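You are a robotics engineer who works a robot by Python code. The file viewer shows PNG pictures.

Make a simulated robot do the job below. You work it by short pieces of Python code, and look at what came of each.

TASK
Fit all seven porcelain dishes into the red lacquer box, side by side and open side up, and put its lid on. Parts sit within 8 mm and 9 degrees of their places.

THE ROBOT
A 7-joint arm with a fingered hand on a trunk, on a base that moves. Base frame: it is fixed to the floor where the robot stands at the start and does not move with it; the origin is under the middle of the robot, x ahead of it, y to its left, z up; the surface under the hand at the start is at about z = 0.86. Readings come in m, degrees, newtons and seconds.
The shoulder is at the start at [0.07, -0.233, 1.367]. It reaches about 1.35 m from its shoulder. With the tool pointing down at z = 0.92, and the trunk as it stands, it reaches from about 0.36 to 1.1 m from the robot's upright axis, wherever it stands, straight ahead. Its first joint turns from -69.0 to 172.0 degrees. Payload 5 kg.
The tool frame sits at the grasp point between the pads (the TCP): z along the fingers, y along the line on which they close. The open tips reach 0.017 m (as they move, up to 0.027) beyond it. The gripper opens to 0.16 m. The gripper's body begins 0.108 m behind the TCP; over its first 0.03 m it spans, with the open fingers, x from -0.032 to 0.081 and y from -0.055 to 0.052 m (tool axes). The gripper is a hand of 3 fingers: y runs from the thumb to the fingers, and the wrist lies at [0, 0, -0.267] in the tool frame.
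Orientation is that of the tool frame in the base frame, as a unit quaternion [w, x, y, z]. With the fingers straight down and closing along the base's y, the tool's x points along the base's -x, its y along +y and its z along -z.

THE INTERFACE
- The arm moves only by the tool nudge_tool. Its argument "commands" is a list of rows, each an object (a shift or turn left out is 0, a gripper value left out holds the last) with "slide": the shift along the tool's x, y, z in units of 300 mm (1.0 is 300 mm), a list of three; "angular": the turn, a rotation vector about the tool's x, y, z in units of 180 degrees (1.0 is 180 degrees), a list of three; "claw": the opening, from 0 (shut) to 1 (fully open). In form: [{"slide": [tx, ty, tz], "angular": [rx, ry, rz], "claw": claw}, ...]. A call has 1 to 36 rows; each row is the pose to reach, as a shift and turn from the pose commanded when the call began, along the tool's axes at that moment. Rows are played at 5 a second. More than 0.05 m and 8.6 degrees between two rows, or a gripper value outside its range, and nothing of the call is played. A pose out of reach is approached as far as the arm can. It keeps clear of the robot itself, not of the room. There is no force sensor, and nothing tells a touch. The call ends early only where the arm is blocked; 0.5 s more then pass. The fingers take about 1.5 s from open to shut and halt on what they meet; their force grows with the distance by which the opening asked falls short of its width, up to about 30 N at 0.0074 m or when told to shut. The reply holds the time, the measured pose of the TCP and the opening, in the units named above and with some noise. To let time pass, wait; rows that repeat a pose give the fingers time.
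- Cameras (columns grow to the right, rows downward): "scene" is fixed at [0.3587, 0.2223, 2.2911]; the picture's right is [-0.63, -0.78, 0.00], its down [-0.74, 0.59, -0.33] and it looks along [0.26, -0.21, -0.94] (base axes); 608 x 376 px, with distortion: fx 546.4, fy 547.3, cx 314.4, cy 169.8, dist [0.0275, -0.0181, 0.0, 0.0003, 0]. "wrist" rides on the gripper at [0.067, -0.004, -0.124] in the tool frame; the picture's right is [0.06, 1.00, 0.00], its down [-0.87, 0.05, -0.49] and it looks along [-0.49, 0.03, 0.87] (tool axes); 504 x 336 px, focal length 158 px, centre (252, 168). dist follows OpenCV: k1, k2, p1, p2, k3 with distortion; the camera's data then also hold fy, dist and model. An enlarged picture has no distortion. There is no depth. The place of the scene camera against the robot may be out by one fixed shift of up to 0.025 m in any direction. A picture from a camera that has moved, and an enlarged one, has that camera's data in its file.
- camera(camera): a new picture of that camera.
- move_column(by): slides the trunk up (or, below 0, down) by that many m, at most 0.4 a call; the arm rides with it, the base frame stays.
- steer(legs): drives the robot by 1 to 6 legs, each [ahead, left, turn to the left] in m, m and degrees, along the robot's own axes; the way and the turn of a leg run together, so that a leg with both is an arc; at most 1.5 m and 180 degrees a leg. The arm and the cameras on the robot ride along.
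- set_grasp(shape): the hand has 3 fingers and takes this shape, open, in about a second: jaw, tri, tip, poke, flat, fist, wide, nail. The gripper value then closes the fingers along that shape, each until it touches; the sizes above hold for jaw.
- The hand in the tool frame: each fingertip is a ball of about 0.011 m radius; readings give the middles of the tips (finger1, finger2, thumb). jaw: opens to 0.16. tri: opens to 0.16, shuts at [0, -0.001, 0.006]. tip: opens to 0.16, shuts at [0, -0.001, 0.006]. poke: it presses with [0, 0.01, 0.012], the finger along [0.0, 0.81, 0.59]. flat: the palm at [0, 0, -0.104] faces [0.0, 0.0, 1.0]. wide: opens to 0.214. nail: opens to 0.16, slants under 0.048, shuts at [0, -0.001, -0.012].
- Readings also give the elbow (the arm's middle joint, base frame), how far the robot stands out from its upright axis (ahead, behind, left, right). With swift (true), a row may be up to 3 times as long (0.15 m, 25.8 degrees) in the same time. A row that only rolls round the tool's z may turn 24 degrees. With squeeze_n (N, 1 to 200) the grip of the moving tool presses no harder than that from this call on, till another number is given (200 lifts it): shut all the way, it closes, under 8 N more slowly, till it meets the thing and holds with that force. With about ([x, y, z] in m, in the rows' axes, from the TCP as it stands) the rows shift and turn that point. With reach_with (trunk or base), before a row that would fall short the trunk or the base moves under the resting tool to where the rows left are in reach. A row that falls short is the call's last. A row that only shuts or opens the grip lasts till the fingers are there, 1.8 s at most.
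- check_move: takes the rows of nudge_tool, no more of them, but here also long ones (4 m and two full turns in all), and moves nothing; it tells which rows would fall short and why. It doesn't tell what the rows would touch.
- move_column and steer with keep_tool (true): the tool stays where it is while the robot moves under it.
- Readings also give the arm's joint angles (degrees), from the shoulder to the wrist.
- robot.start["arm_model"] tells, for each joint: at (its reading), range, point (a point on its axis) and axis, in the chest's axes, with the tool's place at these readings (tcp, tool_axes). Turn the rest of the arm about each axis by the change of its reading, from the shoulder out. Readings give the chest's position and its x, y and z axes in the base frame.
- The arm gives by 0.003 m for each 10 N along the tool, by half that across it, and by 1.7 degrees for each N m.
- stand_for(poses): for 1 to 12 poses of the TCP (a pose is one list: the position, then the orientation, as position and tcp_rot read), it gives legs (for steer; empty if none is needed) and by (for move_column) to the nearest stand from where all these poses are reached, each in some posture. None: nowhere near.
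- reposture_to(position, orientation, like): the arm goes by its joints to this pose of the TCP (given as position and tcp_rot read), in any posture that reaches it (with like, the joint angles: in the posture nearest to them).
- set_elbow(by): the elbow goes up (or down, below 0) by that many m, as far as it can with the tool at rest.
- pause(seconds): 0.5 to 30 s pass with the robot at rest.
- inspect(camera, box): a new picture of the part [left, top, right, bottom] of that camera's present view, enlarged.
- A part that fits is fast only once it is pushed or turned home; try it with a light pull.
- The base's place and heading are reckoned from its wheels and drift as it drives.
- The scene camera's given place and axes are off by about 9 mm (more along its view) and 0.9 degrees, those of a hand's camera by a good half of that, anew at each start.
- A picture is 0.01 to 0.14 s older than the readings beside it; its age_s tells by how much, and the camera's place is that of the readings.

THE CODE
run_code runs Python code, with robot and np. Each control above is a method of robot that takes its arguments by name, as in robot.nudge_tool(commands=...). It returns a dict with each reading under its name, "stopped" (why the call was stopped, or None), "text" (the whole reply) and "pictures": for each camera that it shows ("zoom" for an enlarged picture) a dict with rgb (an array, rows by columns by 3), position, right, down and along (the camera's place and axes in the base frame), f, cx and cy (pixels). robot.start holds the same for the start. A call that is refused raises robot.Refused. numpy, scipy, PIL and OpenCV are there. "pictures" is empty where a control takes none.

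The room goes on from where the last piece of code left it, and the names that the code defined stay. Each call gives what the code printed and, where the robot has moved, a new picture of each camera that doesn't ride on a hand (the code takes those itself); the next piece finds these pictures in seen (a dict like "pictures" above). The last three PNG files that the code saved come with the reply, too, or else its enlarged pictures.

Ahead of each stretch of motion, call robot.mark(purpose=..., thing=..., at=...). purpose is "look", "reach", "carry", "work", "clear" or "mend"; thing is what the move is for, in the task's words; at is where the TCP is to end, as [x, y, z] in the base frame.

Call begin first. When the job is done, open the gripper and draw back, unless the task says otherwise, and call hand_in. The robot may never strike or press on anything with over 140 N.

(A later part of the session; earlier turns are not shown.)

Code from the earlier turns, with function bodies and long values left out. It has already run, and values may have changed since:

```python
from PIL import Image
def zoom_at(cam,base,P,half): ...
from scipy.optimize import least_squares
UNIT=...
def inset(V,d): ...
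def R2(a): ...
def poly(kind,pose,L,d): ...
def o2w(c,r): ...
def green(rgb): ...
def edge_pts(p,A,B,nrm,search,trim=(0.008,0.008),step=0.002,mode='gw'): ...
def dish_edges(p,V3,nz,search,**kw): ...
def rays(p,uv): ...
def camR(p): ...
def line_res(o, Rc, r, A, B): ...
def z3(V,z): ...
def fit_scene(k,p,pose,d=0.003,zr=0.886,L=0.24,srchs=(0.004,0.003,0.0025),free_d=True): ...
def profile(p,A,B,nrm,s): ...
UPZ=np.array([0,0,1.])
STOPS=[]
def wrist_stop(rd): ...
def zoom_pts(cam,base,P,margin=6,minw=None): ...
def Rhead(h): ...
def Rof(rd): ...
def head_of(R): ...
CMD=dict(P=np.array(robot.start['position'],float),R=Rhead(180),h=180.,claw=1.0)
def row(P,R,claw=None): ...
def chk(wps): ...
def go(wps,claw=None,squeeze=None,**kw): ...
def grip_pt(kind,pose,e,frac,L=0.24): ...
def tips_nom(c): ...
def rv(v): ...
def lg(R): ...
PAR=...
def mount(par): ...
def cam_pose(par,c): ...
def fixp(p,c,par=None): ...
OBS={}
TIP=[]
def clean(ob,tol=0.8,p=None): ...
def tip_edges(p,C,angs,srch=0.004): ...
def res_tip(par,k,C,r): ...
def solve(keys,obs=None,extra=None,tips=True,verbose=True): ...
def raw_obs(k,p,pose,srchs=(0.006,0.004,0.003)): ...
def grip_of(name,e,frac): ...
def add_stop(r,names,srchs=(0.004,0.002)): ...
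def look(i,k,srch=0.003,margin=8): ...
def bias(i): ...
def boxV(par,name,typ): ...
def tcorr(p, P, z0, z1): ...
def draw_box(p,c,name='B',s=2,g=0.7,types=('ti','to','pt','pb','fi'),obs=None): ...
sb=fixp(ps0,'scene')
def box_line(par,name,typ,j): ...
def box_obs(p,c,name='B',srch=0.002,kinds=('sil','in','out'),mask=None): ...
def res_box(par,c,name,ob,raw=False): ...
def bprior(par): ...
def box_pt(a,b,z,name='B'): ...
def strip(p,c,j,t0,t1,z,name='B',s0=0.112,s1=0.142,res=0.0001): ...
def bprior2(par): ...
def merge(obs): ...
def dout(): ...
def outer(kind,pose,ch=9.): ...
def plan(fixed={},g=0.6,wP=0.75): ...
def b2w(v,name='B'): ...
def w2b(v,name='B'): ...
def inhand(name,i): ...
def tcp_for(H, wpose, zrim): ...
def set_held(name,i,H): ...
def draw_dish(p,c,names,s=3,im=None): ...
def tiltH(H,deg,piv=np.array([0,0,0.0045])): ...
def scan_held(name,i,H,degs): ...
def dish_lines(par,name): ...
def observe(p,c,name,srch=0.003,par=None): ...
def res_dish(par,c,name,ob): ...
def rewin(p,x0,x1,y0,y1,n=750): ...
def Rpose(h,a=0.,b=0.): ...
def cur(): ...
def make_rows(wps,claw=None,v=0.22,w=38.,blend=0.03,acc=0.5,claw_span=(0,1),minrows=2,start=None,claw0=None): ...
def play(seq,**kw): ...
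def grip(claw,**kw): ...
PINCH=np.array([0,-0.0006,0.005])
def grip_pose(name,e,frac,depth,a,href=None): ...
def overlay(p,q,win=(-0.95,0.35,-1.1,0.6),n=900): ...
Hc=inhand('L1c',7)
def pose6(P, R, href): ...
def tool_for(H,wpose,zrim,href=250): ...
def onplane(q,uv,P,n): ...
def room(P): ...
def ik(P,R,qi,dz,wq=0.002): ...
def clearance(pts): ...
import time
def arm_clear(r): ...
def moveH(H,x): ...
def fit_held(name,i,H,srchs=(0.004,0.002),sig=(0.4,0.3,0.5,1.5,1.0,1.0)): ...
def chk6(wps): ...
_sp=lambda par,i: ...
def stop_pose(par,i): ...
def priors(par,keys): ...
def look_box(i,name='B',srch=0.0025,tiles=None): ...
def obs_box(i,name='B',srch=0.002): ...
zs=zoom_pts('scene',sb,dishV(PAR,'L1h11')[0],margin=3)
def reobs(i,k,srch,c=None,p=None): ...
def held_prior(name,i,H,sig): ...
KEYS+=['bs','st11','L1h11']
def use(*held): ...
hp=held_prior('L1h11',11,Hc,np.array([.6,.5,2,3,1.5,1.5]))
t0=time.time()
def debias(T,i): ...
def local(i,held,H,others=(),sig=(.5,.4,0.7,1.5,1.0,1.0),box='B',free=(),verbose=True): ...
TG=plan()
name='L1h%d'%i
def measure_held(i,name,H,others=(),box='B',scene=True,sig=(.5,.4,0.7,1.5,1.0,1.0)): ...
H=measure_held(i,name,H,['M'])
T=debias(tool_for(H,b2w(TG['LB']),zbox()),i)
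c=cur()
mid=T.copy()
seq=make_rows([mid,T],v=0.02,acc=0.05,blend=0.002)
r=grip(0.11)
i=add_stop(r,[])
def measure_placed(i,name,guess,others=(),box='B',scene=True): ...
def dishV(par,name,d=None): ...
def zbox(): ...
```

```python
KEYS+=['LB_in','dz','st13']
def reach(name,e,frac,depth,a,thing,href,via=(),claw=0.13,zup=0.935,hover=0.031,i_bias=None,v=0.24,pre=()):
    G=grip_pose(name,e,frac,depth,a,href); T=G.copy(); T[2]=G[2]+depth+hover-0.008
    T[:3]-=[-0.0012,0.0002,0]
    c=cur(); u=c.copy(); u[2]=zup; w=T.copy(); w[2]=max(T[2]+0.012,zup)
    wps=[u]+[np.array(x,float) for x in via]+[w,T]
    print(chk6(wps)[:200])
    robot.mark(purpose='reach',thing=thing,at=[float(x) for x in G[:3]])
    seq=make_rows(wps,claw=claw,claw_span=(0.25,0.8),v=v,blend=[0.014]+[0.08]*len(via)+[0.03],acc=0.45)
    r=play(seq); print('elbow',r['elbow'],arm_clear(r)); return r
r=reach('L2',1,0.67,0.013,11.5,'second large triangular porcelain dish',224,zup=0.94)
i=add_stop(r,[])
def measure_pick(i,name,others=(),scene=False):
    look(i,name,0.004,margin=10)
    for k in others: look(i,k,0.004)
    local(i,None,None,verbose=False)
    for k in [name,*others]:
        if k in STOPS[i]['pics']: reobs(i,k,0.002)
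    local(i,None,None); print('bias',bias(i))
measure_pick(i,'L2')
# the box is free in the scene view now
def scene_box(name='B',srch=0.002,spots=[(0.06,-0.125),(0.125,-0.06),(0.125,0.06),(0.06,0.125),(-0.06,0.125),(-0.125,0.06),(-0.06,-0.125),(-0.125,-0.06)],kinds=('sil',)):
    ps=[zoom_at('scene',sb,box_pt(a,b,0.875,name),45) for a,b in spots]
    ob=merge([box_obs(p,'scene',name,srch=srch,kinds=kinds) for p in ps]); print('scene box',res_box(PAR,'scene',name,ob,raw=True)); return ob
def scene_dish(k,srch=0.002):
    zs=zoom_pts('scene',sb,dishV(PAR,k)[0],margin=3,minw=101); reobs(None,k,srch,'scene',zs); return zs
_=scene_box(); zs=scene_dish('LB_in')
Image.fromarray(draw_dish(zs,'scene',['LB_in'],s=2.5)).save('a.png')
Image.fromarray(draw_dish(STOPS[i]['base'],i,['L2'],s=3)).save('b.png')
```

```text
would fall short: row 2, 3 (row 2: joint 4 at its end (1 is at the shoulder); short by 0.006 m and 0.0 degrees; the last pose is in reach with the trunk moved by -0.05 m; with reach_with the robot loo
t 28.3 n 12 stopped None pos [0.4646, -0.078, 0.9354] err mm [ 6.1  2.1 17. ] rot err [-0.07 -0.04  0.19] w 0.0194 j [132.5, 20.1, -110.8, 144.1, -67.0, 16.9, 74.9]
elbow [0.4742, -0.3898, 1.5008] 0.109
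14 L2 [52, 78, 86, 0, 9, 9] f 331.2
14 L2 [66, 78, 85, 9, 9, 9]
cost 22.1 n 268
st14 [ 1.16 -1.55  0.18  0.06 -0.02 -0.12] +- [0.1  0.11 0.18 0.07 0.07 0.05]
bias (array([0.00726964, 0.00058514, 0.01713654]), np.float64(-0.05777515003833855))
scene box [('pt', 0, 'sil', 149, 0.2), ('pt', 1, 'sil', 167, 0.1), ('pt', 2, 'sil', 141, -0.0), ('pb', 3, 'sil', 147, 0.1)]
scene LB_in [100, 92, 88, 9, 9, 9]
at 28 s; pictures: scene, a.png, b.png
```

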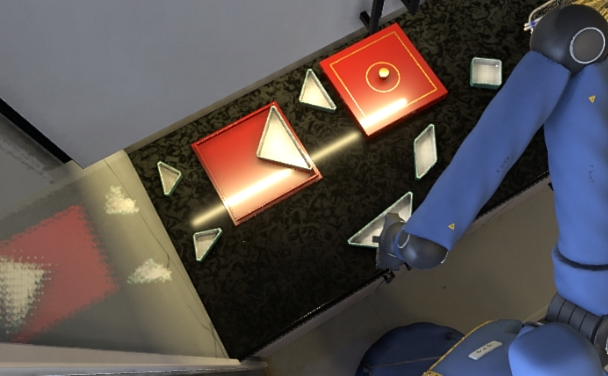

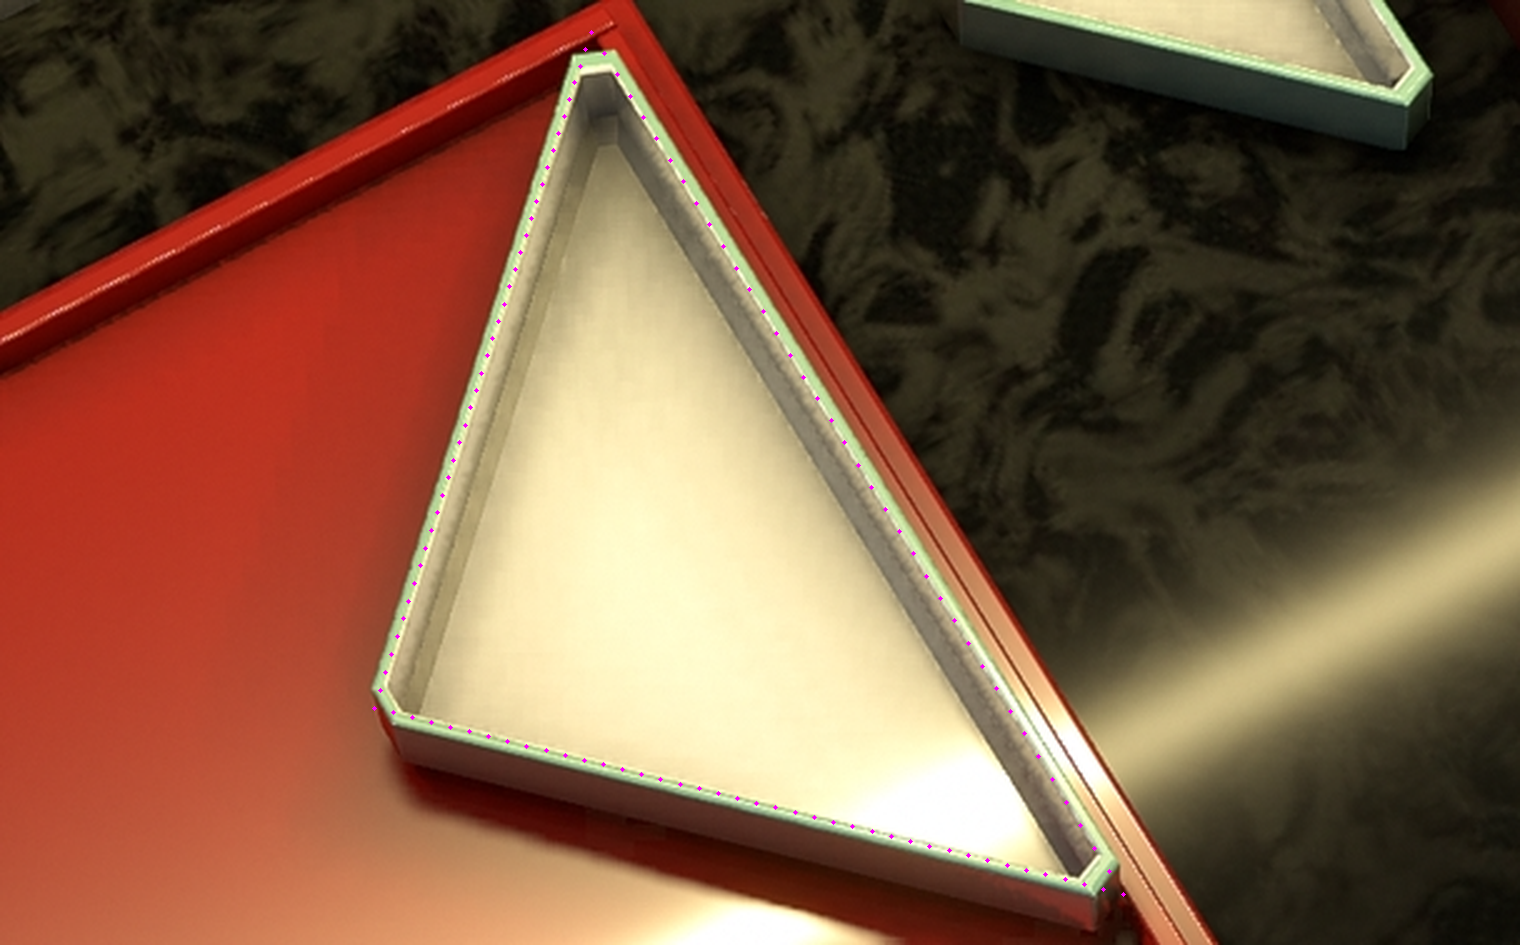

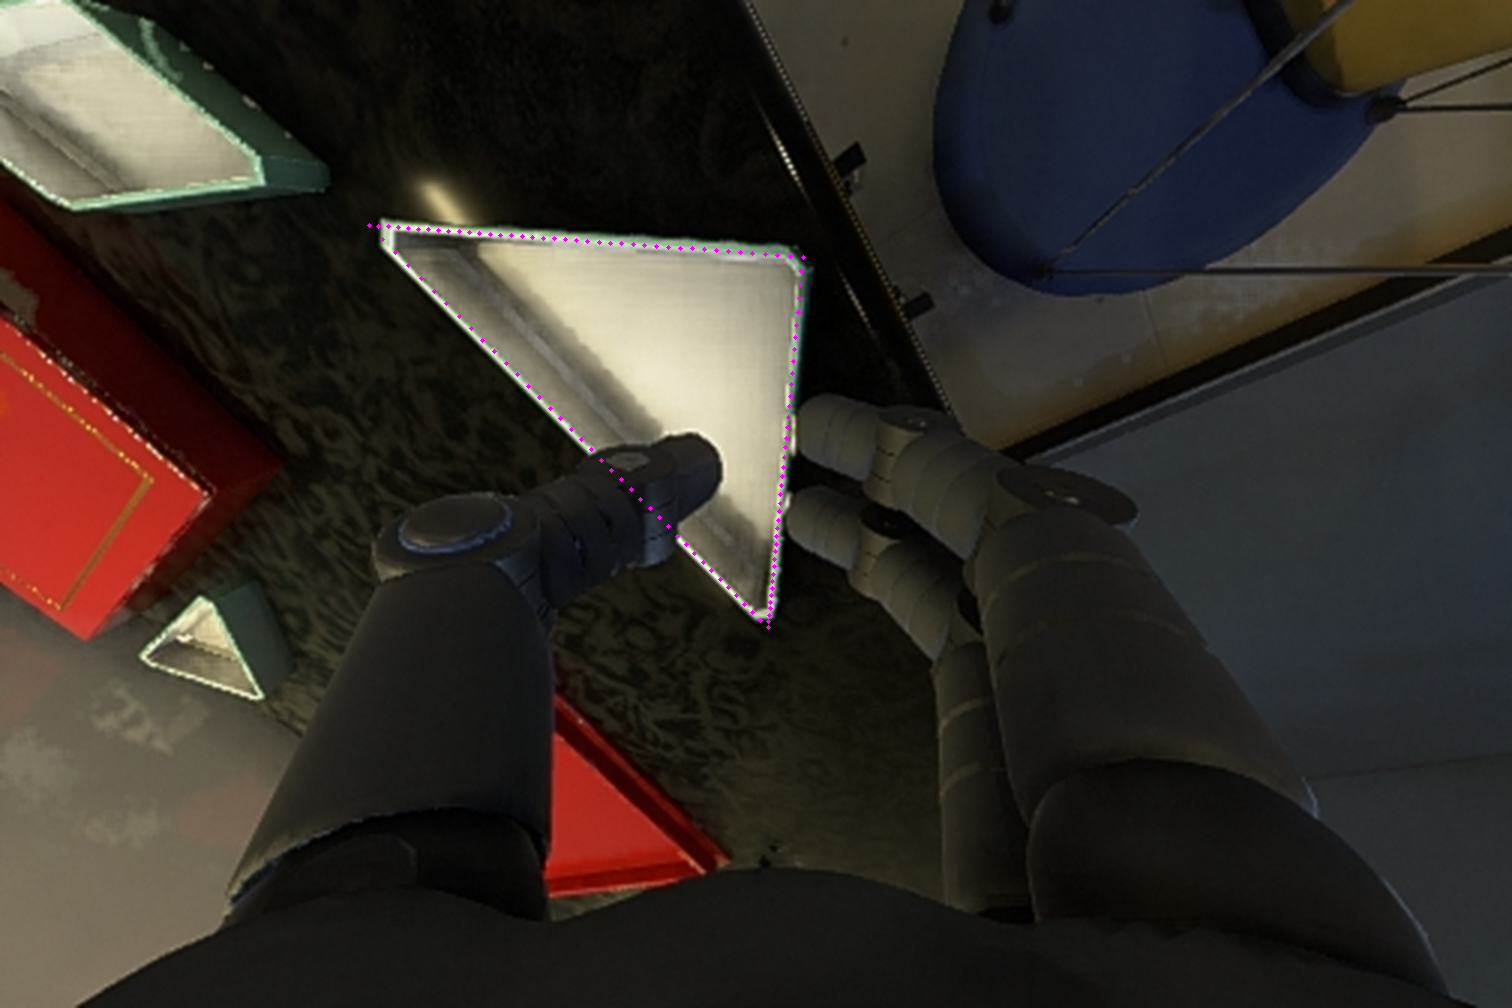

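```python
print(r['text'])
G=grip_pose('L2',1,0.67,0.013,11.5,224); print(G)
qn=np.array(r['joint angles'])
for dz in (-0.22,-0.28,-0.32,-0.36):
    q,e=ik(G[:3],Rpose(*G[3:]),qn,dz); print(dz,q.round(0),round(e,2))
```

```text
time: 28.3
position: [0.4646, -0.078, 0.9354]
tcp_rot: [0.038, -0.373, 0.922, -0.092]
gripper_width: 0.0194
shape: jaw
fingertips: [[0.015, 0.0202, 0.0076], [-0.015, 0.021, 0.0052], [-0.0008, -0.022, 0.005]]
joint angles: [132.5, 20.1, -110.8, 144.1, -67.0, 16.9, 74.9]
elbow: [0.4742, -0.3898, 1.5008]
out of reach, approached as far as the arm can: row 11 (row 11: joint 4 at its end (1 is at the shoulder); short by 0.01 m and 0.0 degrees)
joints allow a turn about the tool's z of: [90.0, -240.0]
trunk travel left (down, up): [-0.537, 0.403]
robot x, y, heading: [-0.0008, 0.0007, 0.0]
stands out: [0.578, 0.28, 0.28, 0.495]
chest position: [0.0046, -0.0028, 1.1468]
chest axes: [[1.0, -0.0001, -0.0039], [0.0001, 1.0, 0.0027], [0.0039, -0.0027, 1.0]]
[ 4.57286474e-01 -7.99356257e-02  8.82444942e-01  2.24241161e+02
  1.15000000e+01  0.00000000e+00]
-0.22 [ 156.   -7. -147.  144.  -19.   10.   75.] 3.99
-0.28 [ 164.   -5. -147.  144.  -17.   18.   73.] 2.17
-0.32 [ 137.   23. -108.  144.  -68.   23.   73.] 0.0
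-0.36 [ 140.   25. -105.  142.  -69.   29.   71.] 0.0
at 28 s; pictures: none, as the robot has not moved
```

```python
import re,ast
def cmd_tips(slide=(0,0,0)):
    t=robot.check_move(commands=[dict(slide=[float(a) for a in slide])])['text']
    return np.array(ast.literal_eval(re.search(r'base frame\): (\[\[.*?\]\])',t).group(1)))
def meas_tips(r): return np.array(r['position'])+np.array(r['fingertips'])@Rof(r).T
print((cmd_tips()-meas_tips(r)).round(4))
robot.mark(purpose='reach',thing='second large triangular porcelain dish',at=[float(a) for a in G[:3]])
r=robot.move_column(by=-0.13,keep_tool=True); print(r['text']); print((cmd_tips()-meas_tips(r)).round(4))
def sync(r,href):
    CMD.update(P=np.array(r['position']),R=Rof(r)); q=pose6(CMD['P'],CMD['R'],href); CMD.update(h=q[3],a=q[4],b=q[5]); print('sync',q.round(4))
sync(r,224)
i=add_stop(r,[]); measure_pick(i,'L2')
T=debias(G,i); print(T,chk6([T]))
```

```text
[[-0.0001  0.0013 -0.0019]
 [ 0.0012  0.0005 -0.0032]
 [ 0.0001  0.0007 -0.0019]]
time: 30.9
position: [0.4643, -0.0782, 0.9355]
tcp_rot: [0.035, -0.373, 0.922, -0.094]
gripper_width: 0.0194
shape: jaw
fingertips: [[0.015, 0.0202, 0.0076], [-0.015, 0.021, 0.0052], [-0.0008, -0.022, 0.005]]
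joint angles: [144.0, 24.8, -105.2, 139.3, -69.8, 33.9, 67.3]
elbow: [0.3863, -0.4363, 1.4367]
trunk travel left (down, up): [-0.407, 0.533]
robot x, y, heading: [-0.0008, 0.0007, 0.0]
stands out: [0.522, 0.28, 0.28, 0.53]
chest position: [0.0036, -0.0036, 1.0166]
chest axes: [[1.0, 0.0, -0.0031], [0.0, 1.0, 0.0028], [0.0031, -0.0028, 1.0]]
[[ 0.0002  0.0005 -0.0001]
 [ 0.0015 -0.0002 -0.0011]
 [ 0.0005 -0.0011 -0.001 ]]
sync [ 4.643000e-01 -7.820000e-02  9.355000e-01  2.240198e+02  1.151320e+01
  3.202000e-01]
15 L2 [63, 77, 81, 9, 9, 9] f 331.2
15 L2 [86, 79, 79, 9, 9, 9]
cost 30.6 n 283
st15 [ 1.21 -1.58  0.27  0.02 -0.12 -0.16] +- [0.1  0.11 0.17 0.07 0.07 0.06]
bias (array([ 0.00121261, -0.0015751 ,  0.00026911]), np.float64(0.18171844573117824))
[ 4.56073868e-01 -7.83605207e-02  8.82175833e-01  2.24059370e+02
  1.14822390e+01  8.75493178e-02] every row is in reach
fingertips at the last pose, as now bent (base frame): [[0.433, -0.075, 0.87], [0.455, -0.054, 0.871], [0.473, -0.095, 0.881]]
at 31 s; pictures: scene, 201_zoom.png
```

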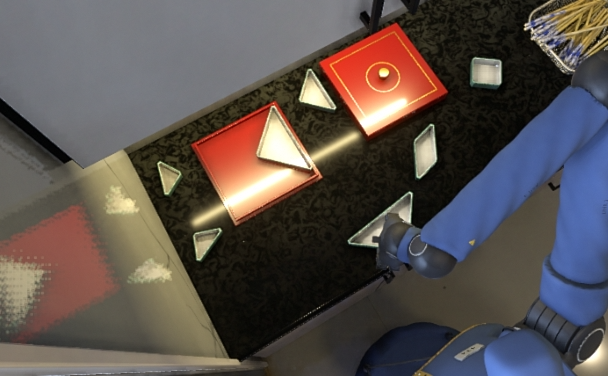

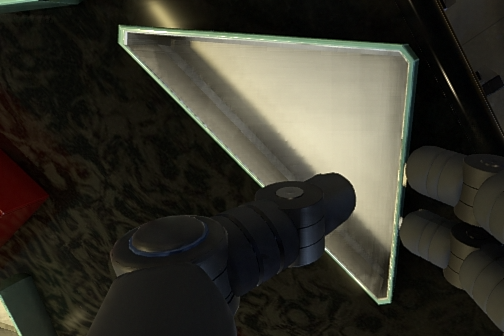

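```python
def must(wps):
    t=chk6(wps)
    if not t.startswith('every row'): raise RuntimeError(t)
def pinch(name,e,frac,depth,a,i,claw=0.095,gname=None,others=()):
    G=grip_pose(name,e,frac,depth,a,CMD['h']); T=debias(G,i); c=cur()
    mid=T.copy(); mid[2]=min(c[2]-0.003,T[2]+depth+0.018)
    must([mid,T])
    seq=make_rows([mid,T],claw=claw,claw_span=(0,0.6),acc=0.25,v=0.1,blend=0.012); seq+=[(T,0.0)]
    r=play(seq); print(r['fingertips'])
    j=add_stop(r,[]); gname=gname or name+'g'; PAR[gname]=PAR[name].copy(); look(j,gname,0.004,margin=12)
    for k in others: look(j,k,0.003)
    local(j,None,None,free=[gname],verbose=False); reobs(j,gname,0.002); local(j,None,None,free=[gname])
    H=inhand(gname,j); print('moved',(PAR[gname]-PAR[name]).round(2),'in hand',(H[0]*1000).round(1))
    return j,H
def inhand(name,i):
    x=PAR[name]; P,R=stop_pose(PAR,i)
    if len(x)==3: Rd=rv([0,0,x[2]]); t=np.array([x[0],x[1],PAR['geo'][2]+(PAR['dz'][0] if '_in' in name else 0)])/1000
    else: Rd=rv([x[4],x[5],0])@rv([0,0,x[2]]); t=np.array([x[0],x[1],x[3]])/1000
    return R.T@(t-P),R.T@Rd
j,H=pinch('L2',1,0.67,0.0113,11.5,i)
Image.fromarray(draw_dish(STOPS[j]['base'],j,['L2g'],s=3)).save('a.png')
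```

```text
t 33.6 n 6 stopped None pos [0.4566, -0.0777, 0.8842] err mm [0.5 0.7 0.3] rot err [-0.07  0.19 -0.  ] w 0.0 j [140.0, 23.3, -106.3, 142.5, -68.0, 28.2, 71.8]
[[0.0152, 0.0086, 0.0067], [-0.0143, 0.0089, 0.0067], [0.0001, -0.0112, 0.0042]]
16 L2g [66, 13, 71, 9, 0, 8] f 276.0
16 L2g [83, 66, 70, 9, 9, 9]
cost 23.5 n 258
st16 [ 0.26 -0.41 -0.2  -0.29 -0.27 -0.03] +- [0.5  0.54 0.18 0.09 0.09 0.09]
L2g [ 495.88 -116.42   89.58] +- [0.5  0.56 0.11]
moved [-0.97  2.86  0.34] in hand [ -1.3 -54.9   4. ]
at 34 s; pictures: scene, a.png
```

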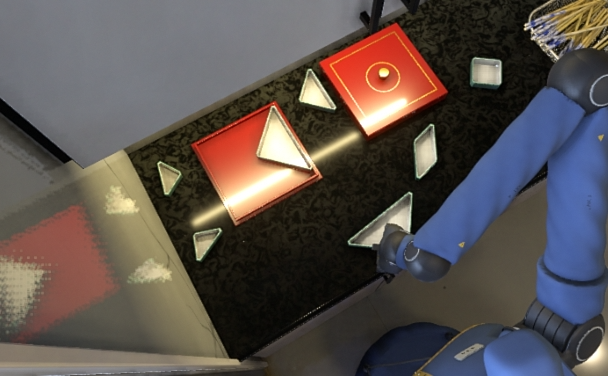

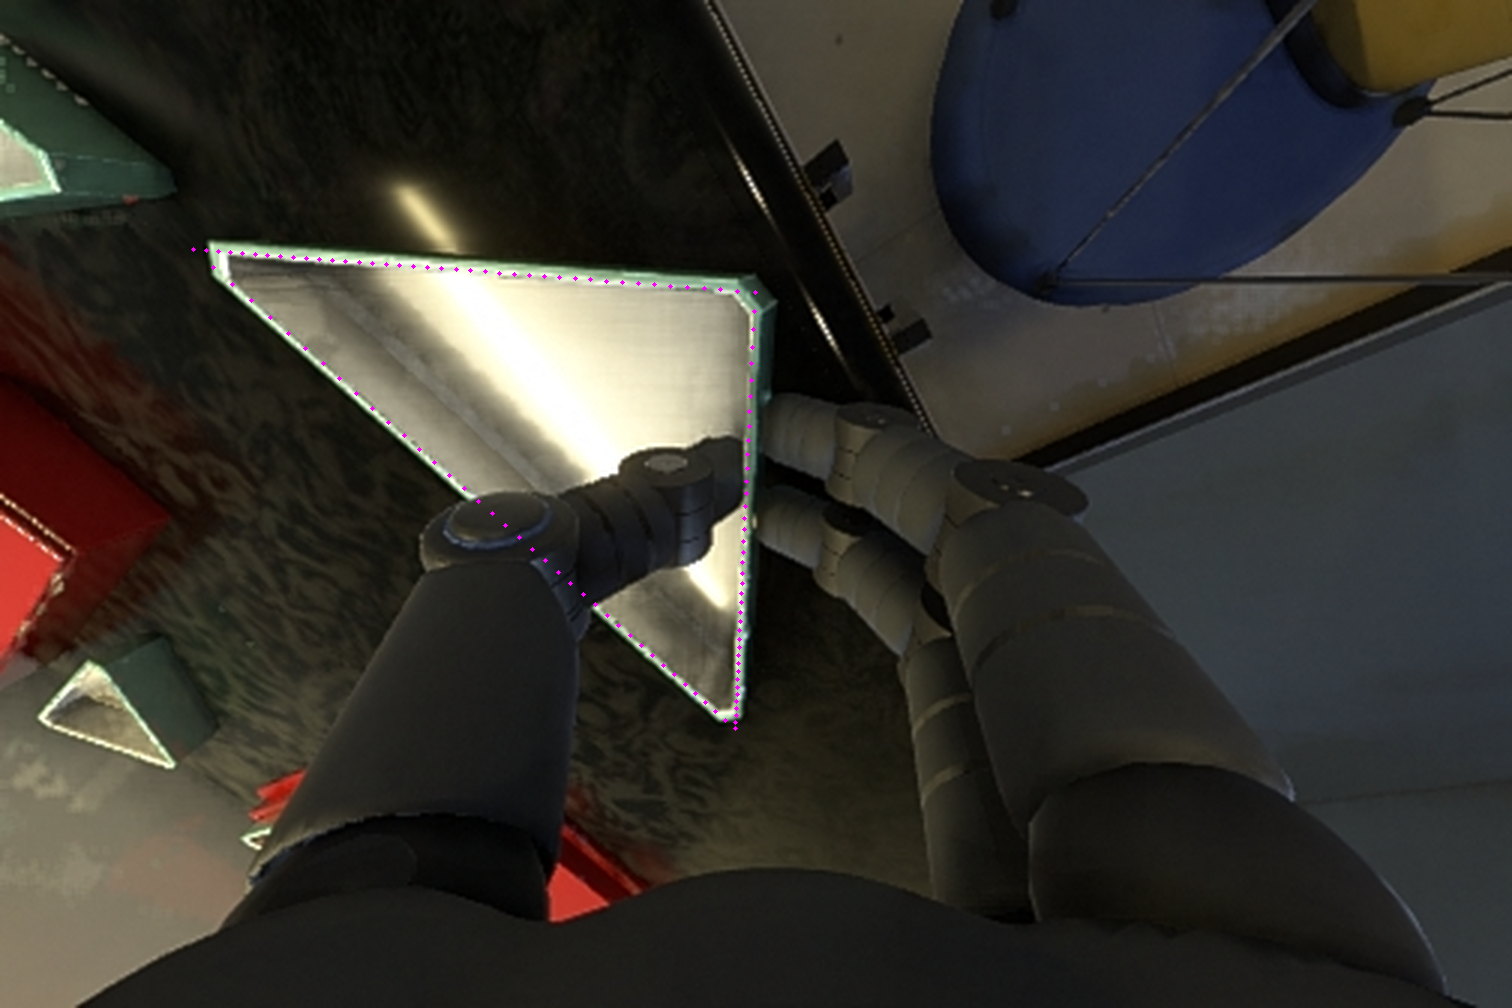

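```python
s=solve(['LB_in','dz','st13'],obs={k:v for k,v in OBS.items() if k[1]=='LB_in' or k[0]==13},verbose=2); print(w2b(PAR['LB_in']))
FIX={'LB':w2b(PAR['LB_in'])}
TG=plan(FIX,g=0.7); print(TG['LA'])
Tend=tool_for(H,b2w(TG['LA']),zbox()); print(Tend)
robot.mark(purpose='carry',thing='second large triangular porcelain dish',at=[float(a) for a in Tend[:3]])
c=cur(); u=c.copy(); u[:3]+=[0.012,0.004,0.05]; must([u])
r=go([u],acc=0.25)
i=add_stop(r,[])
H1=fit_held('L2h%d'%i,i,H)
Image.fromarray(overlay(STOPS[j]['pics']['L2g'],STOPS[i]['pics']['L2h%d'%i],win=(-1.25,0.35,-0.7,0.6),n=1100)).save('a.png')
```

```text
cost 66.7 n 991
LB_in [860.65 -45.75  -8.79] +- [0.09 0.06 0.04]
dz [5.66] +- [0.14]
st13 [ 0.61 -1.77  0.51 -0.03 -0.01 -0.01] +- [0.11 0.09 0.14 0.04 0.05 0.03]
[ 2.67303543e+00 -8.14175786e+01  6.44802048e-03]
play 2.75 [('LA', 'w', 0.7), ('LA', 'LB', 0.7), ('So', 'w', 0.7), ('So', 'LA', 0.7), ('Q', 'So', 9.9), ('Q', 'LA', 0.7), ('Si', 'Q', 0.7), ('Si', 'LB', 0.7), ('P', 'w', 2.1), ('P', 'Si', 2.1), ('P', 'LB', 0.7), ('M', 'w', 2.8), ('M', 'w', 2.8), ('M', 'Q', 2.8), ('M', 'P', 4.1)]
[81.03657331 -1.06009969 90.        ]
[9.17362686e-01 6.52751560e-02 8.89658058e-01 2.15734333e+02
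 1.11131488e+01 1.49256561e-02]
t 35.1 n 5 stopped None pos [0.4682, -0.0753, 0.9329] err mm [ 0.1 -0.9 -1. ] rot err [-0.25 -0.01 -0.09] w 0.0 j [143.3, 24.6, -105.1, 138.8, -70.0, 33.6, 67.1]
17 L2h17 [69, 71, 66, 9, 9, 9] f 278.9
L2h17 change in hand [ 0.01  0.13 -0.11  0.04  0.31 -0.08] +- [0.12 0.08 0.37 0.18 0.19 0.07] cost 15.0 [86, 68, 71, 9, 9, 9] world [ 5.072e+02 -1.134e+02  8.960e+01  9.398e+02 -4.000e-01  2.000e-01]
at 35 s; pictures: scene, a.png
```

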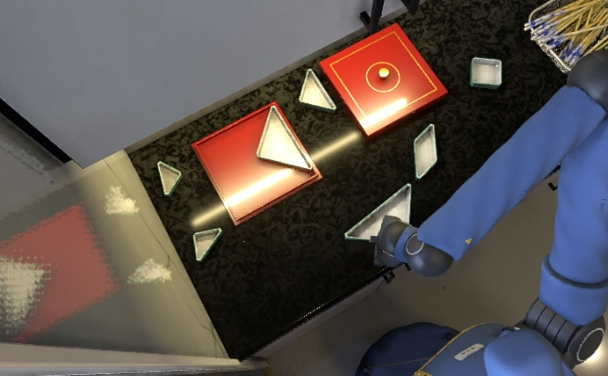

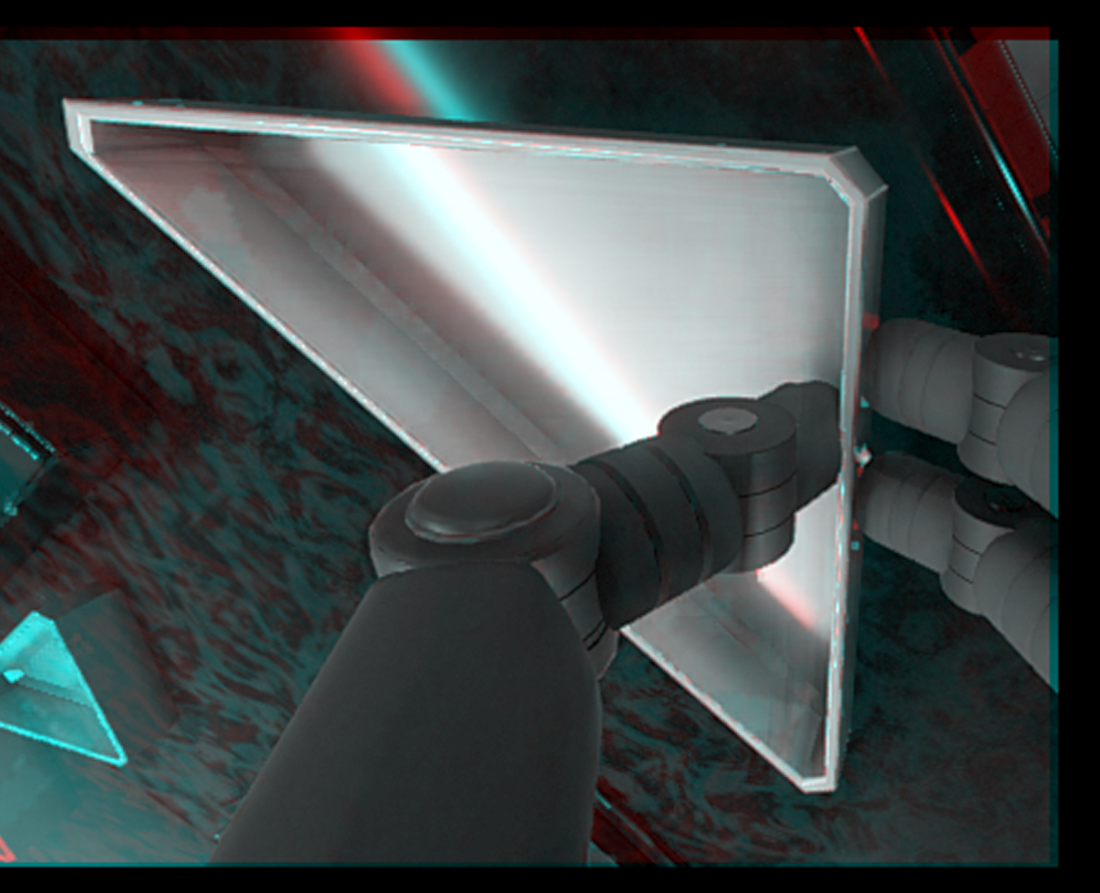

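```python
H=H1
T=tool_for(H,b2w(TG['LA']+[-3.5,8,0]),zbox()+0.038); T=debias(T,i); T[5]=cur()[5]
mid=(cur()+T)/2; mid[2]=0.942
must([mid,T])
r=go([mid,T],v=0.2,acc=0.3,blend=0.15); print(r['elbow'],arm_clear(r))
i=add_stop(r,[]); name='L2h%d'%i
look_box(i,srch=0.005); look(i,'LB_in',0.005); local(i,None,None,verbose=True)
H=measure_held(i,name,H,['LB_in']); print(bias(i))
Image.fromarray(draw_dish(STOPS[i]['base'],i,[name,'LB_in'],s=3,im=draw_box(STOPS[i]['base'],i,s=3,g=0.9,types=('ti',)))).save('a.png')
```

```text
t 38.7 n 16 stopped None pos [0.9153, 0.0739, 0.9287] err mm [ 0.2 -0.6  0.1] rot err [-0.14 -0.02 -0.29] w 0.0001 j [128.1, -6.5, -132.4, 65.9, -71.2, 43.2, 28.4]
[0.5211, -0.1422, 1.3413] 0.107
18 [('to', 0, 'sil', 6, 1.3), ('to', 2, 'sil', 43, 1.0), ('ti', 2, 'in', 40, 0.7), ('to', 3, 'sil', 21, 0.3), ('ti', 3, 'in', 14, 0.73)]
18 LB_in [32, 81, 25, 0, 9, 9] f 446.6
cost 55.3 n 292
st18 [ 1.2  -1.84  0.43 -0.18  0.06 -0.11] +- [0.13 0.09 0.14 0.05 0.07 0.05]
18 L2h18 [99, 89, 92, 8, 9, 9] f 278.9
18 [('to', 2, 'sil', 43, -0.0), ('ti', 2, 'in', 38, -0.3), ('to', 3, 'sil', 22, -0.2), ('ti', 3, 'in', 16, -0.17)]
18 LB_in [33, 88, 27, 0, 9, 9] f 444.1
scene L2h18 [56, 0, 45, 9, 0, 0]
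18 L2h18 [100, 88, 92, 9, 9, 8]
18 [('to', 2, 'sil', 44, -0.1), ('ti', 2, 'in', 38, -0.4), ('to', 3, 'sil', 23, -0.1), ('ti', 3, 'in', 17, 0.23)]
18 LB_in [37, 82, 27, 0, 9, 9]
scene L2h18 [57, 0, 45, 9, 0, 0]
cost 52.5 n 721
st18 [ 1.1  -1.66  0.36 -0.11  0.11 -0.16] +- [0.11 0.07 0.14 0.05 0.07 0.04]
L2h18 [ 9.5047e+02  2.9330e+01  8.1770e+01  9.3550e+02 -8.3000e-01  4.3000e-01] +- [0.12 0.09 0.07 0.31 0.1  0.3 ]
change in hand [-0.58 -0.19  0.71  0.43  0.22 -0.28] | in box [79.96  6.51 90.57] above floor 39.18 tilt [-0.83  0.43]
(array([ 0.00132407, -0.00228376,  0.00050602]), np.float64(0.42715668931890605))
at 39 s; pictures: scene, a.png
```

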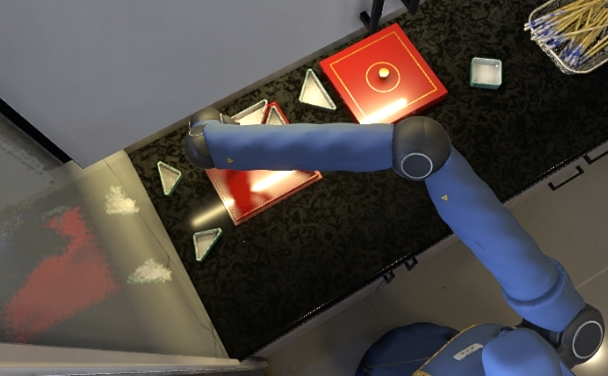

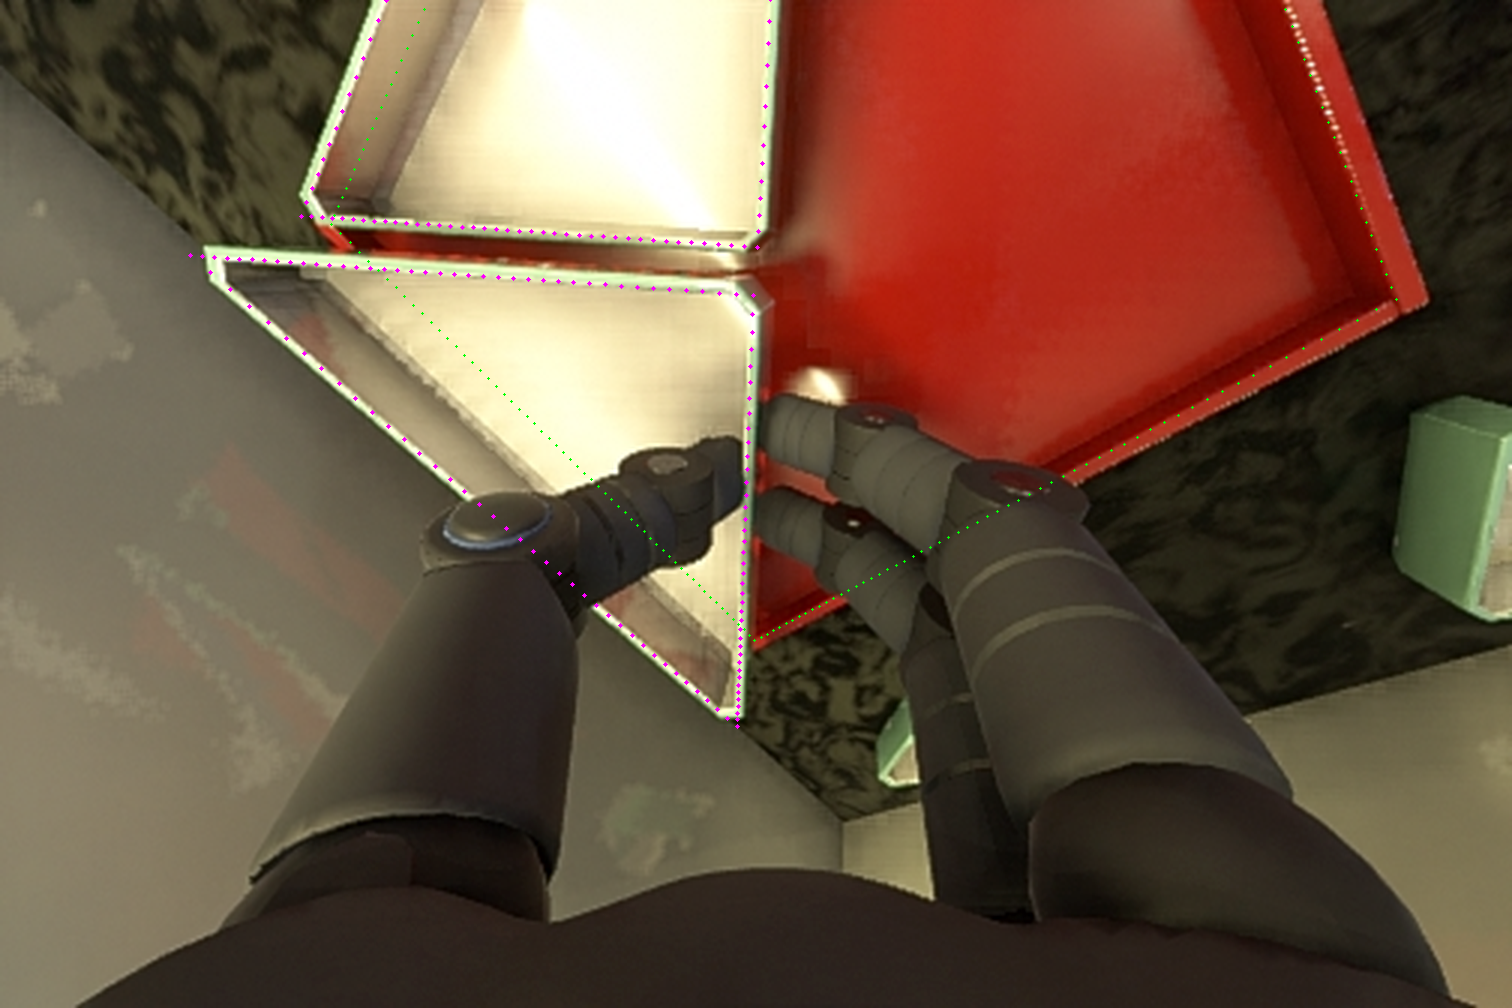

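```python
def lower(i,H,target,dzf,level=True,dwn=0.004,box='B'):
    T=debias(tool_for(H,b2w(target,box),zbox()+dzf,CMD['h']),i); c=cur()
    mid=T.copy(); mid[2]=c[2]-dwn; print((T-c).round(4)); must([mid,T])
    return go([mid,T],v=0.07,w=15,acc=0.15,blend=0.008)
r=lower(i,H,TG['LA']+[-2.5,6.5,0],0.003)
i=add_stop(r,[]); name='L2h%d'%i
H=measure_held(i,name,H,['LB_in']); print(bias(i),TG['LA'])
```

```text
[-1.100e-03 -4.000e-04 -3.580e-02 -5.652e-01 -4.164e-01 -8.363e-01]
t 40.2 n 6 stopped None pos [0.9152, 0.0733, 0.8918] err mm [ 1.2 -0.8 -0.9] rot err [0.04 0.01 0.16] w 0.0001 j [126.0, -4.8, -130.5, 68.8, -69.7, 38.8, 32.3]
19 L2h19 [99, 88, 92, 7, 9, 9] f 282.9
19 [('to', 2, 'sil', 48, 0.1), ('ti', 2, 'in', 43, -0.1)]
19 LB_in [24, 92, 20, 0, 9, 9] f 381.3
scene L2h19 [58, 0, 33, 9, 0, 0]
19 L2h19 [99, 88, 92, 7, 9, 9]
19 [('to', 2, 'sil', 50, -0.05), ('ti', 2, 'in', 44, -0.4)]
19 LB_in [24, 92, 21, 0, 9, 9]
scene L2h19 [59, 0, 33, 9, 0, 0]
cost 84.6 n 672
st19 [-0.87 -0.68  0.79 -0.2   0.06 -0.38] +- [0.15 0.06 0.16 0.06 0.07 0.06]
L2h19 [ 9.4785e+02  2.9110e+01  8.1010e+01  8.9840e+02  1.0000e-01 -2.6000e-01] +- [0.12 0.1  0.08 0.29 0.1  0.29]
change in hand [-0.06 -0.03  0.36 -0.03 -0.2   0.02] | in box [77.4   5.89 89.81] above floor 2.08 tilt [ 0.1  -0.26]
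(array([ 0.00034626, -0.00148608, -0.00014562]), np.float64(0.21336414281446991)) [81.03657331 -1.06009969 90.        ]
at 40 s; pictures: scene, 242_zoom.png, 243_zoom.png, 244_zoom.png
```

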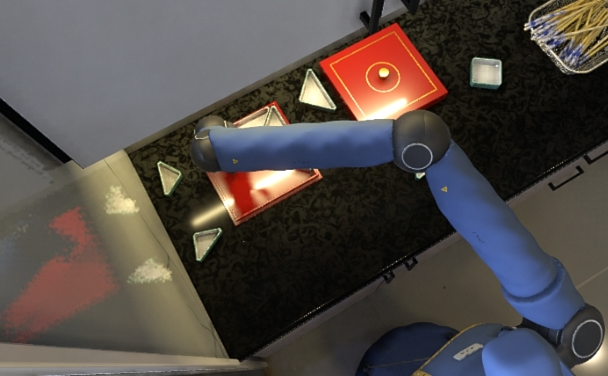

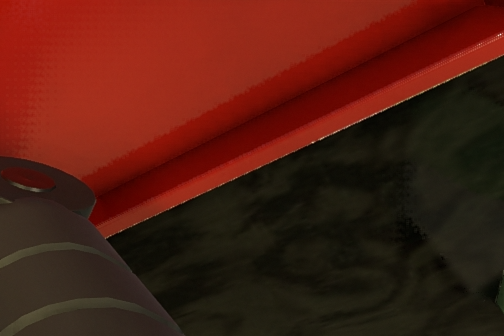

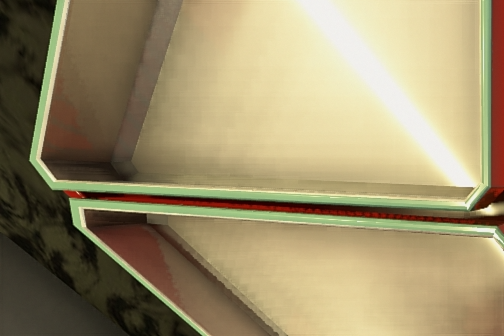

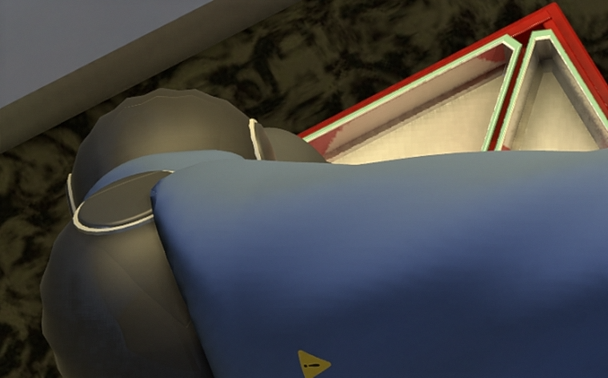

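```python
from scipy.sparse import lil_matrix
def bigsolve(keys,obs,extras=(),verbose=True,nfev=12):
    """block-wise numeric Jacobian"""
    keys=list(dict.fromkeys(keys)); sz=[len(PAR[k]) for k in keys]; ix=np.r_[0,np.cumsum(sz)]; pos={k:(a,b) for k,a,b in zip(keys,ix[:-1],ix[1:])}
    blocks=[]
    for (c,name,*_),ob in obs.items():
        dep={name}|({'bgeo'} if name[0]=='B' else {'geo','ch','dz'})|({'sc'} if c=='scene' else {'m1','bs','st%d'%c})
        blocks.append(((lambda par,c=c,name=name,ob=ob:res_box(par,c,name,ob) if name[0]=='B' else res_dish(par,c,name,ob)),dep))
    glob=[k for k in keys if not k.startswith('st')]
    blocks.append((lambda par:np.concatenate(priors(par,glob)+[np.zeros(0)]),{'m1','m0','tipr','sc','geo','bs'}))
    for k in keys:
        if k.startswith('st'): blocks.append(((lambda par,k=k:np.concatenate(priors(par,[k]))),{k,'m0'}))
    if 'm1' in keys: blocks.append((lambda par:np.concatenate([res_tip(par,*t) for t in TIP]),{'m1','tipr'}))
    blocks+=list(extras)
    def unp(x):
        par=dict(PAR)
        for k,(a,b) in pos.items(): par[k]=x[a:b]
        return par
    def res(x):
        par=unp(x); return np.concatenate([f(par) for f,_ in blocks])
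    def jac(x):
        par=unp(x); Js=[]
        for f,dep in blocks:
            r0=f(par); J=np.zeros((len(r0),len(x)))
            for k in dep:
                if k in pos and len(r0):
                    for m in range(len(par[k])):
                        p2=dict(par); v=par[k].copy(); v[m]+=1e-4; p2[k]=v; J[:,pos[k][0]+m]=(f(p2)-r0)/1e-4
            Js.append(J)
        return np.vstack(Js)
    s=least_squares(res,np.concatenate([PAR[k] for k in keys]),jac=jac,loss='soft_l1',f_scale=1.5,max_nfev=nfev)
    PAR.update({k:v.copy() for k,v in unp(s.x).items()}); sd=np.sqrt(np.diag(np.linalg.pinv(s.jac.T@s.jac)))
    if verbose:
        print('cost',round(s.cost,1),len(s.fun))
        for k in keys:
            if verbose==2 or k in('m1','sc','geo','bgeo','dz','bs') or k[0]=='B' or '_in' in k: print(k,PAR[k].round(2),'+-',sd[pos[k][0]:pos[k][1]].round(2))
    return s
def link(n1,i1,n2,i2,sig=(.4,.3,.6,0.6,0.6,0.4)):
    def ih(par,name,i):
        x=par[name]; P,R=stop_pose(par,i)
        if len(x)==3: Rd=rv([0,0,x[2]]); t=np.array([x[0],x[1],par['geo'][2]])/1000
        else: Rd=rv([x[4],x[5],0])@rv([0,0,x[2]]); t=np.array([x[0],x[1],x[3]])/1000
        return R.T@(t-P),R.T@Rd
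    def f(par):
        A=ih(par,n1,i1); B=ih(par,n2,i2); Rr=B[1]@A[1].T
        return np.r_[(B[0]-PINCH-Rr@(A[0]-PINCH))*1000,lg(Rr)]/sig
    return f,{n1,n2,'st%d'%i1,'st%d'%i2,'geo','bs'}
LINKS=[link('L1c',7,'L1h11',11,(.6,.5,2,3,1.5,1.5)),link('L1h11',11,'L1h12',12),link('L2g',16,'L2h17',17),link('L2h17',17,'L2h18',18),link('L2h18',18,'L2h19',19)]
HELD=['L1h11','L1h12','L2h17','L2h18','L2h19']
def glob_solve(verbose=True):
    ob=use(*HELD); ks=['m0','m1','sc','geo','tipr','ch','bgeo','dz','bs']+[k[1] for k in ob]+['st%d'%k[0] for k in ob if k[0]!='scene']
    ex=[(lambda par:np.r_[bprior2(par),(par['dz'][0]-par['bgeo'][4]+par['bgeo'][5])/0.7],{'bgeo','geo','dz'})]+LINKS
    t0=time.time(); s=bigsolve(ks,ob,ex,verbose); print('s',round(time.time()-t0))
    bad=[(k,round(float(np.sqrt(np.mean((res_box(PAR,k[0],k[1],v) if k[1][0]=='B' else res_dish(PAR,k[0],k[1],v))**2))),2)) for k,v in ob.items() if sum(len(a) for a in (v.values() if isinstance(v,dict) else v))>3]
    print('worst',sorted(bad,key=lambda a:-a[1])[:6])
glob_solve()
for n in range(11,20): print(n,PAR['st%d'%n].round(2))
print(w2b(PAR['LB_in']),w2b(PAR['L2h19'][:3]),PAR['L2h19'][3]-zbox()*1000,PAR['L2h19'][4:])
```

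```text
cost 569.5 10091
m1 [-2.86  0.09 -1.72 -0.29  0.34  0.3 ] +- [0.25 0.34 0.44 0.05 0.05 0.06]
sc [-3.08e+00  2.04e+01 -5.97e+00  2.90e-01  1.00e-02  4.30e-01] +- [1.56 1.5  1.37 0.06 0.06 0.05]
geo [240.7    3.21 890.05] +- [0.34 0.04 0.52]
bgeo [242.21   6.24 270.84 880.67 866.17 860.01] +- [0.35 0.12 0.34 0.54 0.62 0.6 ]
dz [5.72] +- [0.16]
bs [-1.68  2.4  -0.18] +- [0.47 0.81 0.06]
B [870.72  36.24  -8.87] +- [0.38 0.44 0.07]
LB_in [860.65 -44.67  -8.83] +- [0.37 0.42 0.07]
s 7
worst [(('scene', 'L1h12'), 0.65), ((19, 'LB_in'), 0.65), ((3, 'L1g'), 0.64), ((6, 'L1b'), 0.54), (('scene', 'L2h19'), 0.54), ((0, 'L1'), 0.53)]
11 [ 0.89  1.12  1.32  0.12  0.11 -0.04]
12 [-0.17 -0.58  1.51 -0.04 -0.02  0.05]
13 [ 0.54 -0.59  0.16  0.04  0.06  0.08]
14 [ 0.28 -0.29 -0.01  0.03 -0.01 -0.05]
15 [ 0.34 -0.31  0.06 -0.   -0.11 -0.1 ]
16 [ 0.03 -0.33 -0.5  -0.26 -0.23 -0.03]
17 [ 0.45  0.3  -0.1   0.02  0.06  0.05]
18 [ 1.19 -0.57  0.18 -0.05  0.09 -0.06]
19 [-0.74  0.44  0.49 -0.1   0.03 -0.27]
[ 2.52606463e+00 -8.14913137e+01  4.26808898e-02] [77.43674478  5.81694037 89.8178428 ] 1.9112086644959163 [ 0.08734317 -0.63366198]
at 40 s; pictures: none, as the robot has not moved
```

```python
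FIX={'LB':w2b(PAR['LB_in'])}; TG=plan(FIX,g=0.7); print(TG['LA'])
H=inhand('L2h19',19)
def seat(i,H,target,thing,dzf=-0.0002,claw=0.11,box='B'):
    T=debias(tool_for(H,b2w(target,box),zbox()+dzf,CMD['h']),i); c=cur(); T[4:]=c[4:]
    # keep the dish centroid on target with the tilt left as it is
    P,R=stop_pose(PAR,i); dR=R@STOPS[i]['cmd']['R'].T; w=b2w(target,box)
    T[:3]=np.array([w[0]/1000,w[1]/1000,zbox()+dzf])-dR@Rpose(*T[3:])@H[0]-(P-STOPS[i]['cmd']['P'])
    print('final shift',(T-c).round(4))
    mid=T.copy(); mid[2]=min(c[2],T[2]+0.0012); must([mid,T])
    r=play(make_rows([mid,T],v=0.025,acc=0.06,blend=0.002))
    robot.mark(purpose='clear',thing=thing,at=[float(T[0]),float(T[1]),0.935])
    return grip(claw)
r=seat(19,H,TG['LA'],'second large triangular porcelain dish')
i=add_stop(r,[])
measure_placed(i,'LA_in',b2w(TG['LA']),['LB_in']); print(TG['LA'])
Image.fromarray(draw_dish(STOPS[i]['base'],i,['LA_in','LB_in'],s=3)).save('a.png')
```

```text
play 2.99 [('LA', 'w', 0.7), ('LA', 'LB', 0.7), ('So', 'w', 0.7), ('So', 'LA', 0.8), ('Q', 'So', 10.0), ('Q', 'LA', 0.7), ('Si', 'Q', 0.7), ('Si', 'LB', 0.7), ('P', 'w', 2.2), ('P', 'Si', 2.2), ('P', 'LB', 0.7), ('M', 'w', 3.0), ('M', 'w', 3.0), ('M', 'Q', 3.0), ('M', 'P', 4.0)]
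[81.24508607 -1.35022829 90.        ]
final shift [ 0.0025 -0.0078 -0.0021  0.1796  0.      0.    ]
t 41.3 n 4 stopped None pos [0.9178, 0.0664, 0.8917] err mm [1.3 0.1 1.1] rot err [0.05 0.02 0.08] w 0.0001 j [125.8, -4.3, -130.7, 68.8, -69.6, 38.6, 31.9]
t 42.5 n 1 stopped None pos [0.9182, 0.066, 0.8912] err mm [ 1.7 -0.3  0.6] rot err [0.05 0.02 0.08] w 0.0169 j [125.8, -4.3, -130.7, 68.7, -69.6, 38.6, 31.8]
20 LA_in [101, 91, 40, 5, 8, 8] f 289.6
20 [('to', 2, 'sil', 46, -0.5), ('ti', 2, 'in', 43, -1.03)]
20 LB_in [26, 88, 22, 0, 8, 7] f 369.8
scene LA_in [58, 0, 32, 8, 0, 0]
20 LA_in [102, 92, 91, 7, 8, 8]
20 [('to', 2, 'sil', 48, -0.2), ('ti', 2, 'in', 42, -0.53)]
20 LB_in [25, 89, 22, 0, 8, 7]
scene LA_in [57, 0, 32, 8, 0, 0]
cost 52.6 n 658
st20 [-0.34  0.67 -0.28 -0.16  0.1  -0.07] +- [0.12 0.06 0.11 0.05 0.06 0.05]
LA_in [951.58  23.25  81.24] +- [0.09 0.08 0.07]
LA_in in box [81.9  -0.36 90.11]
[81.24508607 -1.35022829 90.        ]
at 43 s; pictures: scene, a.png
```

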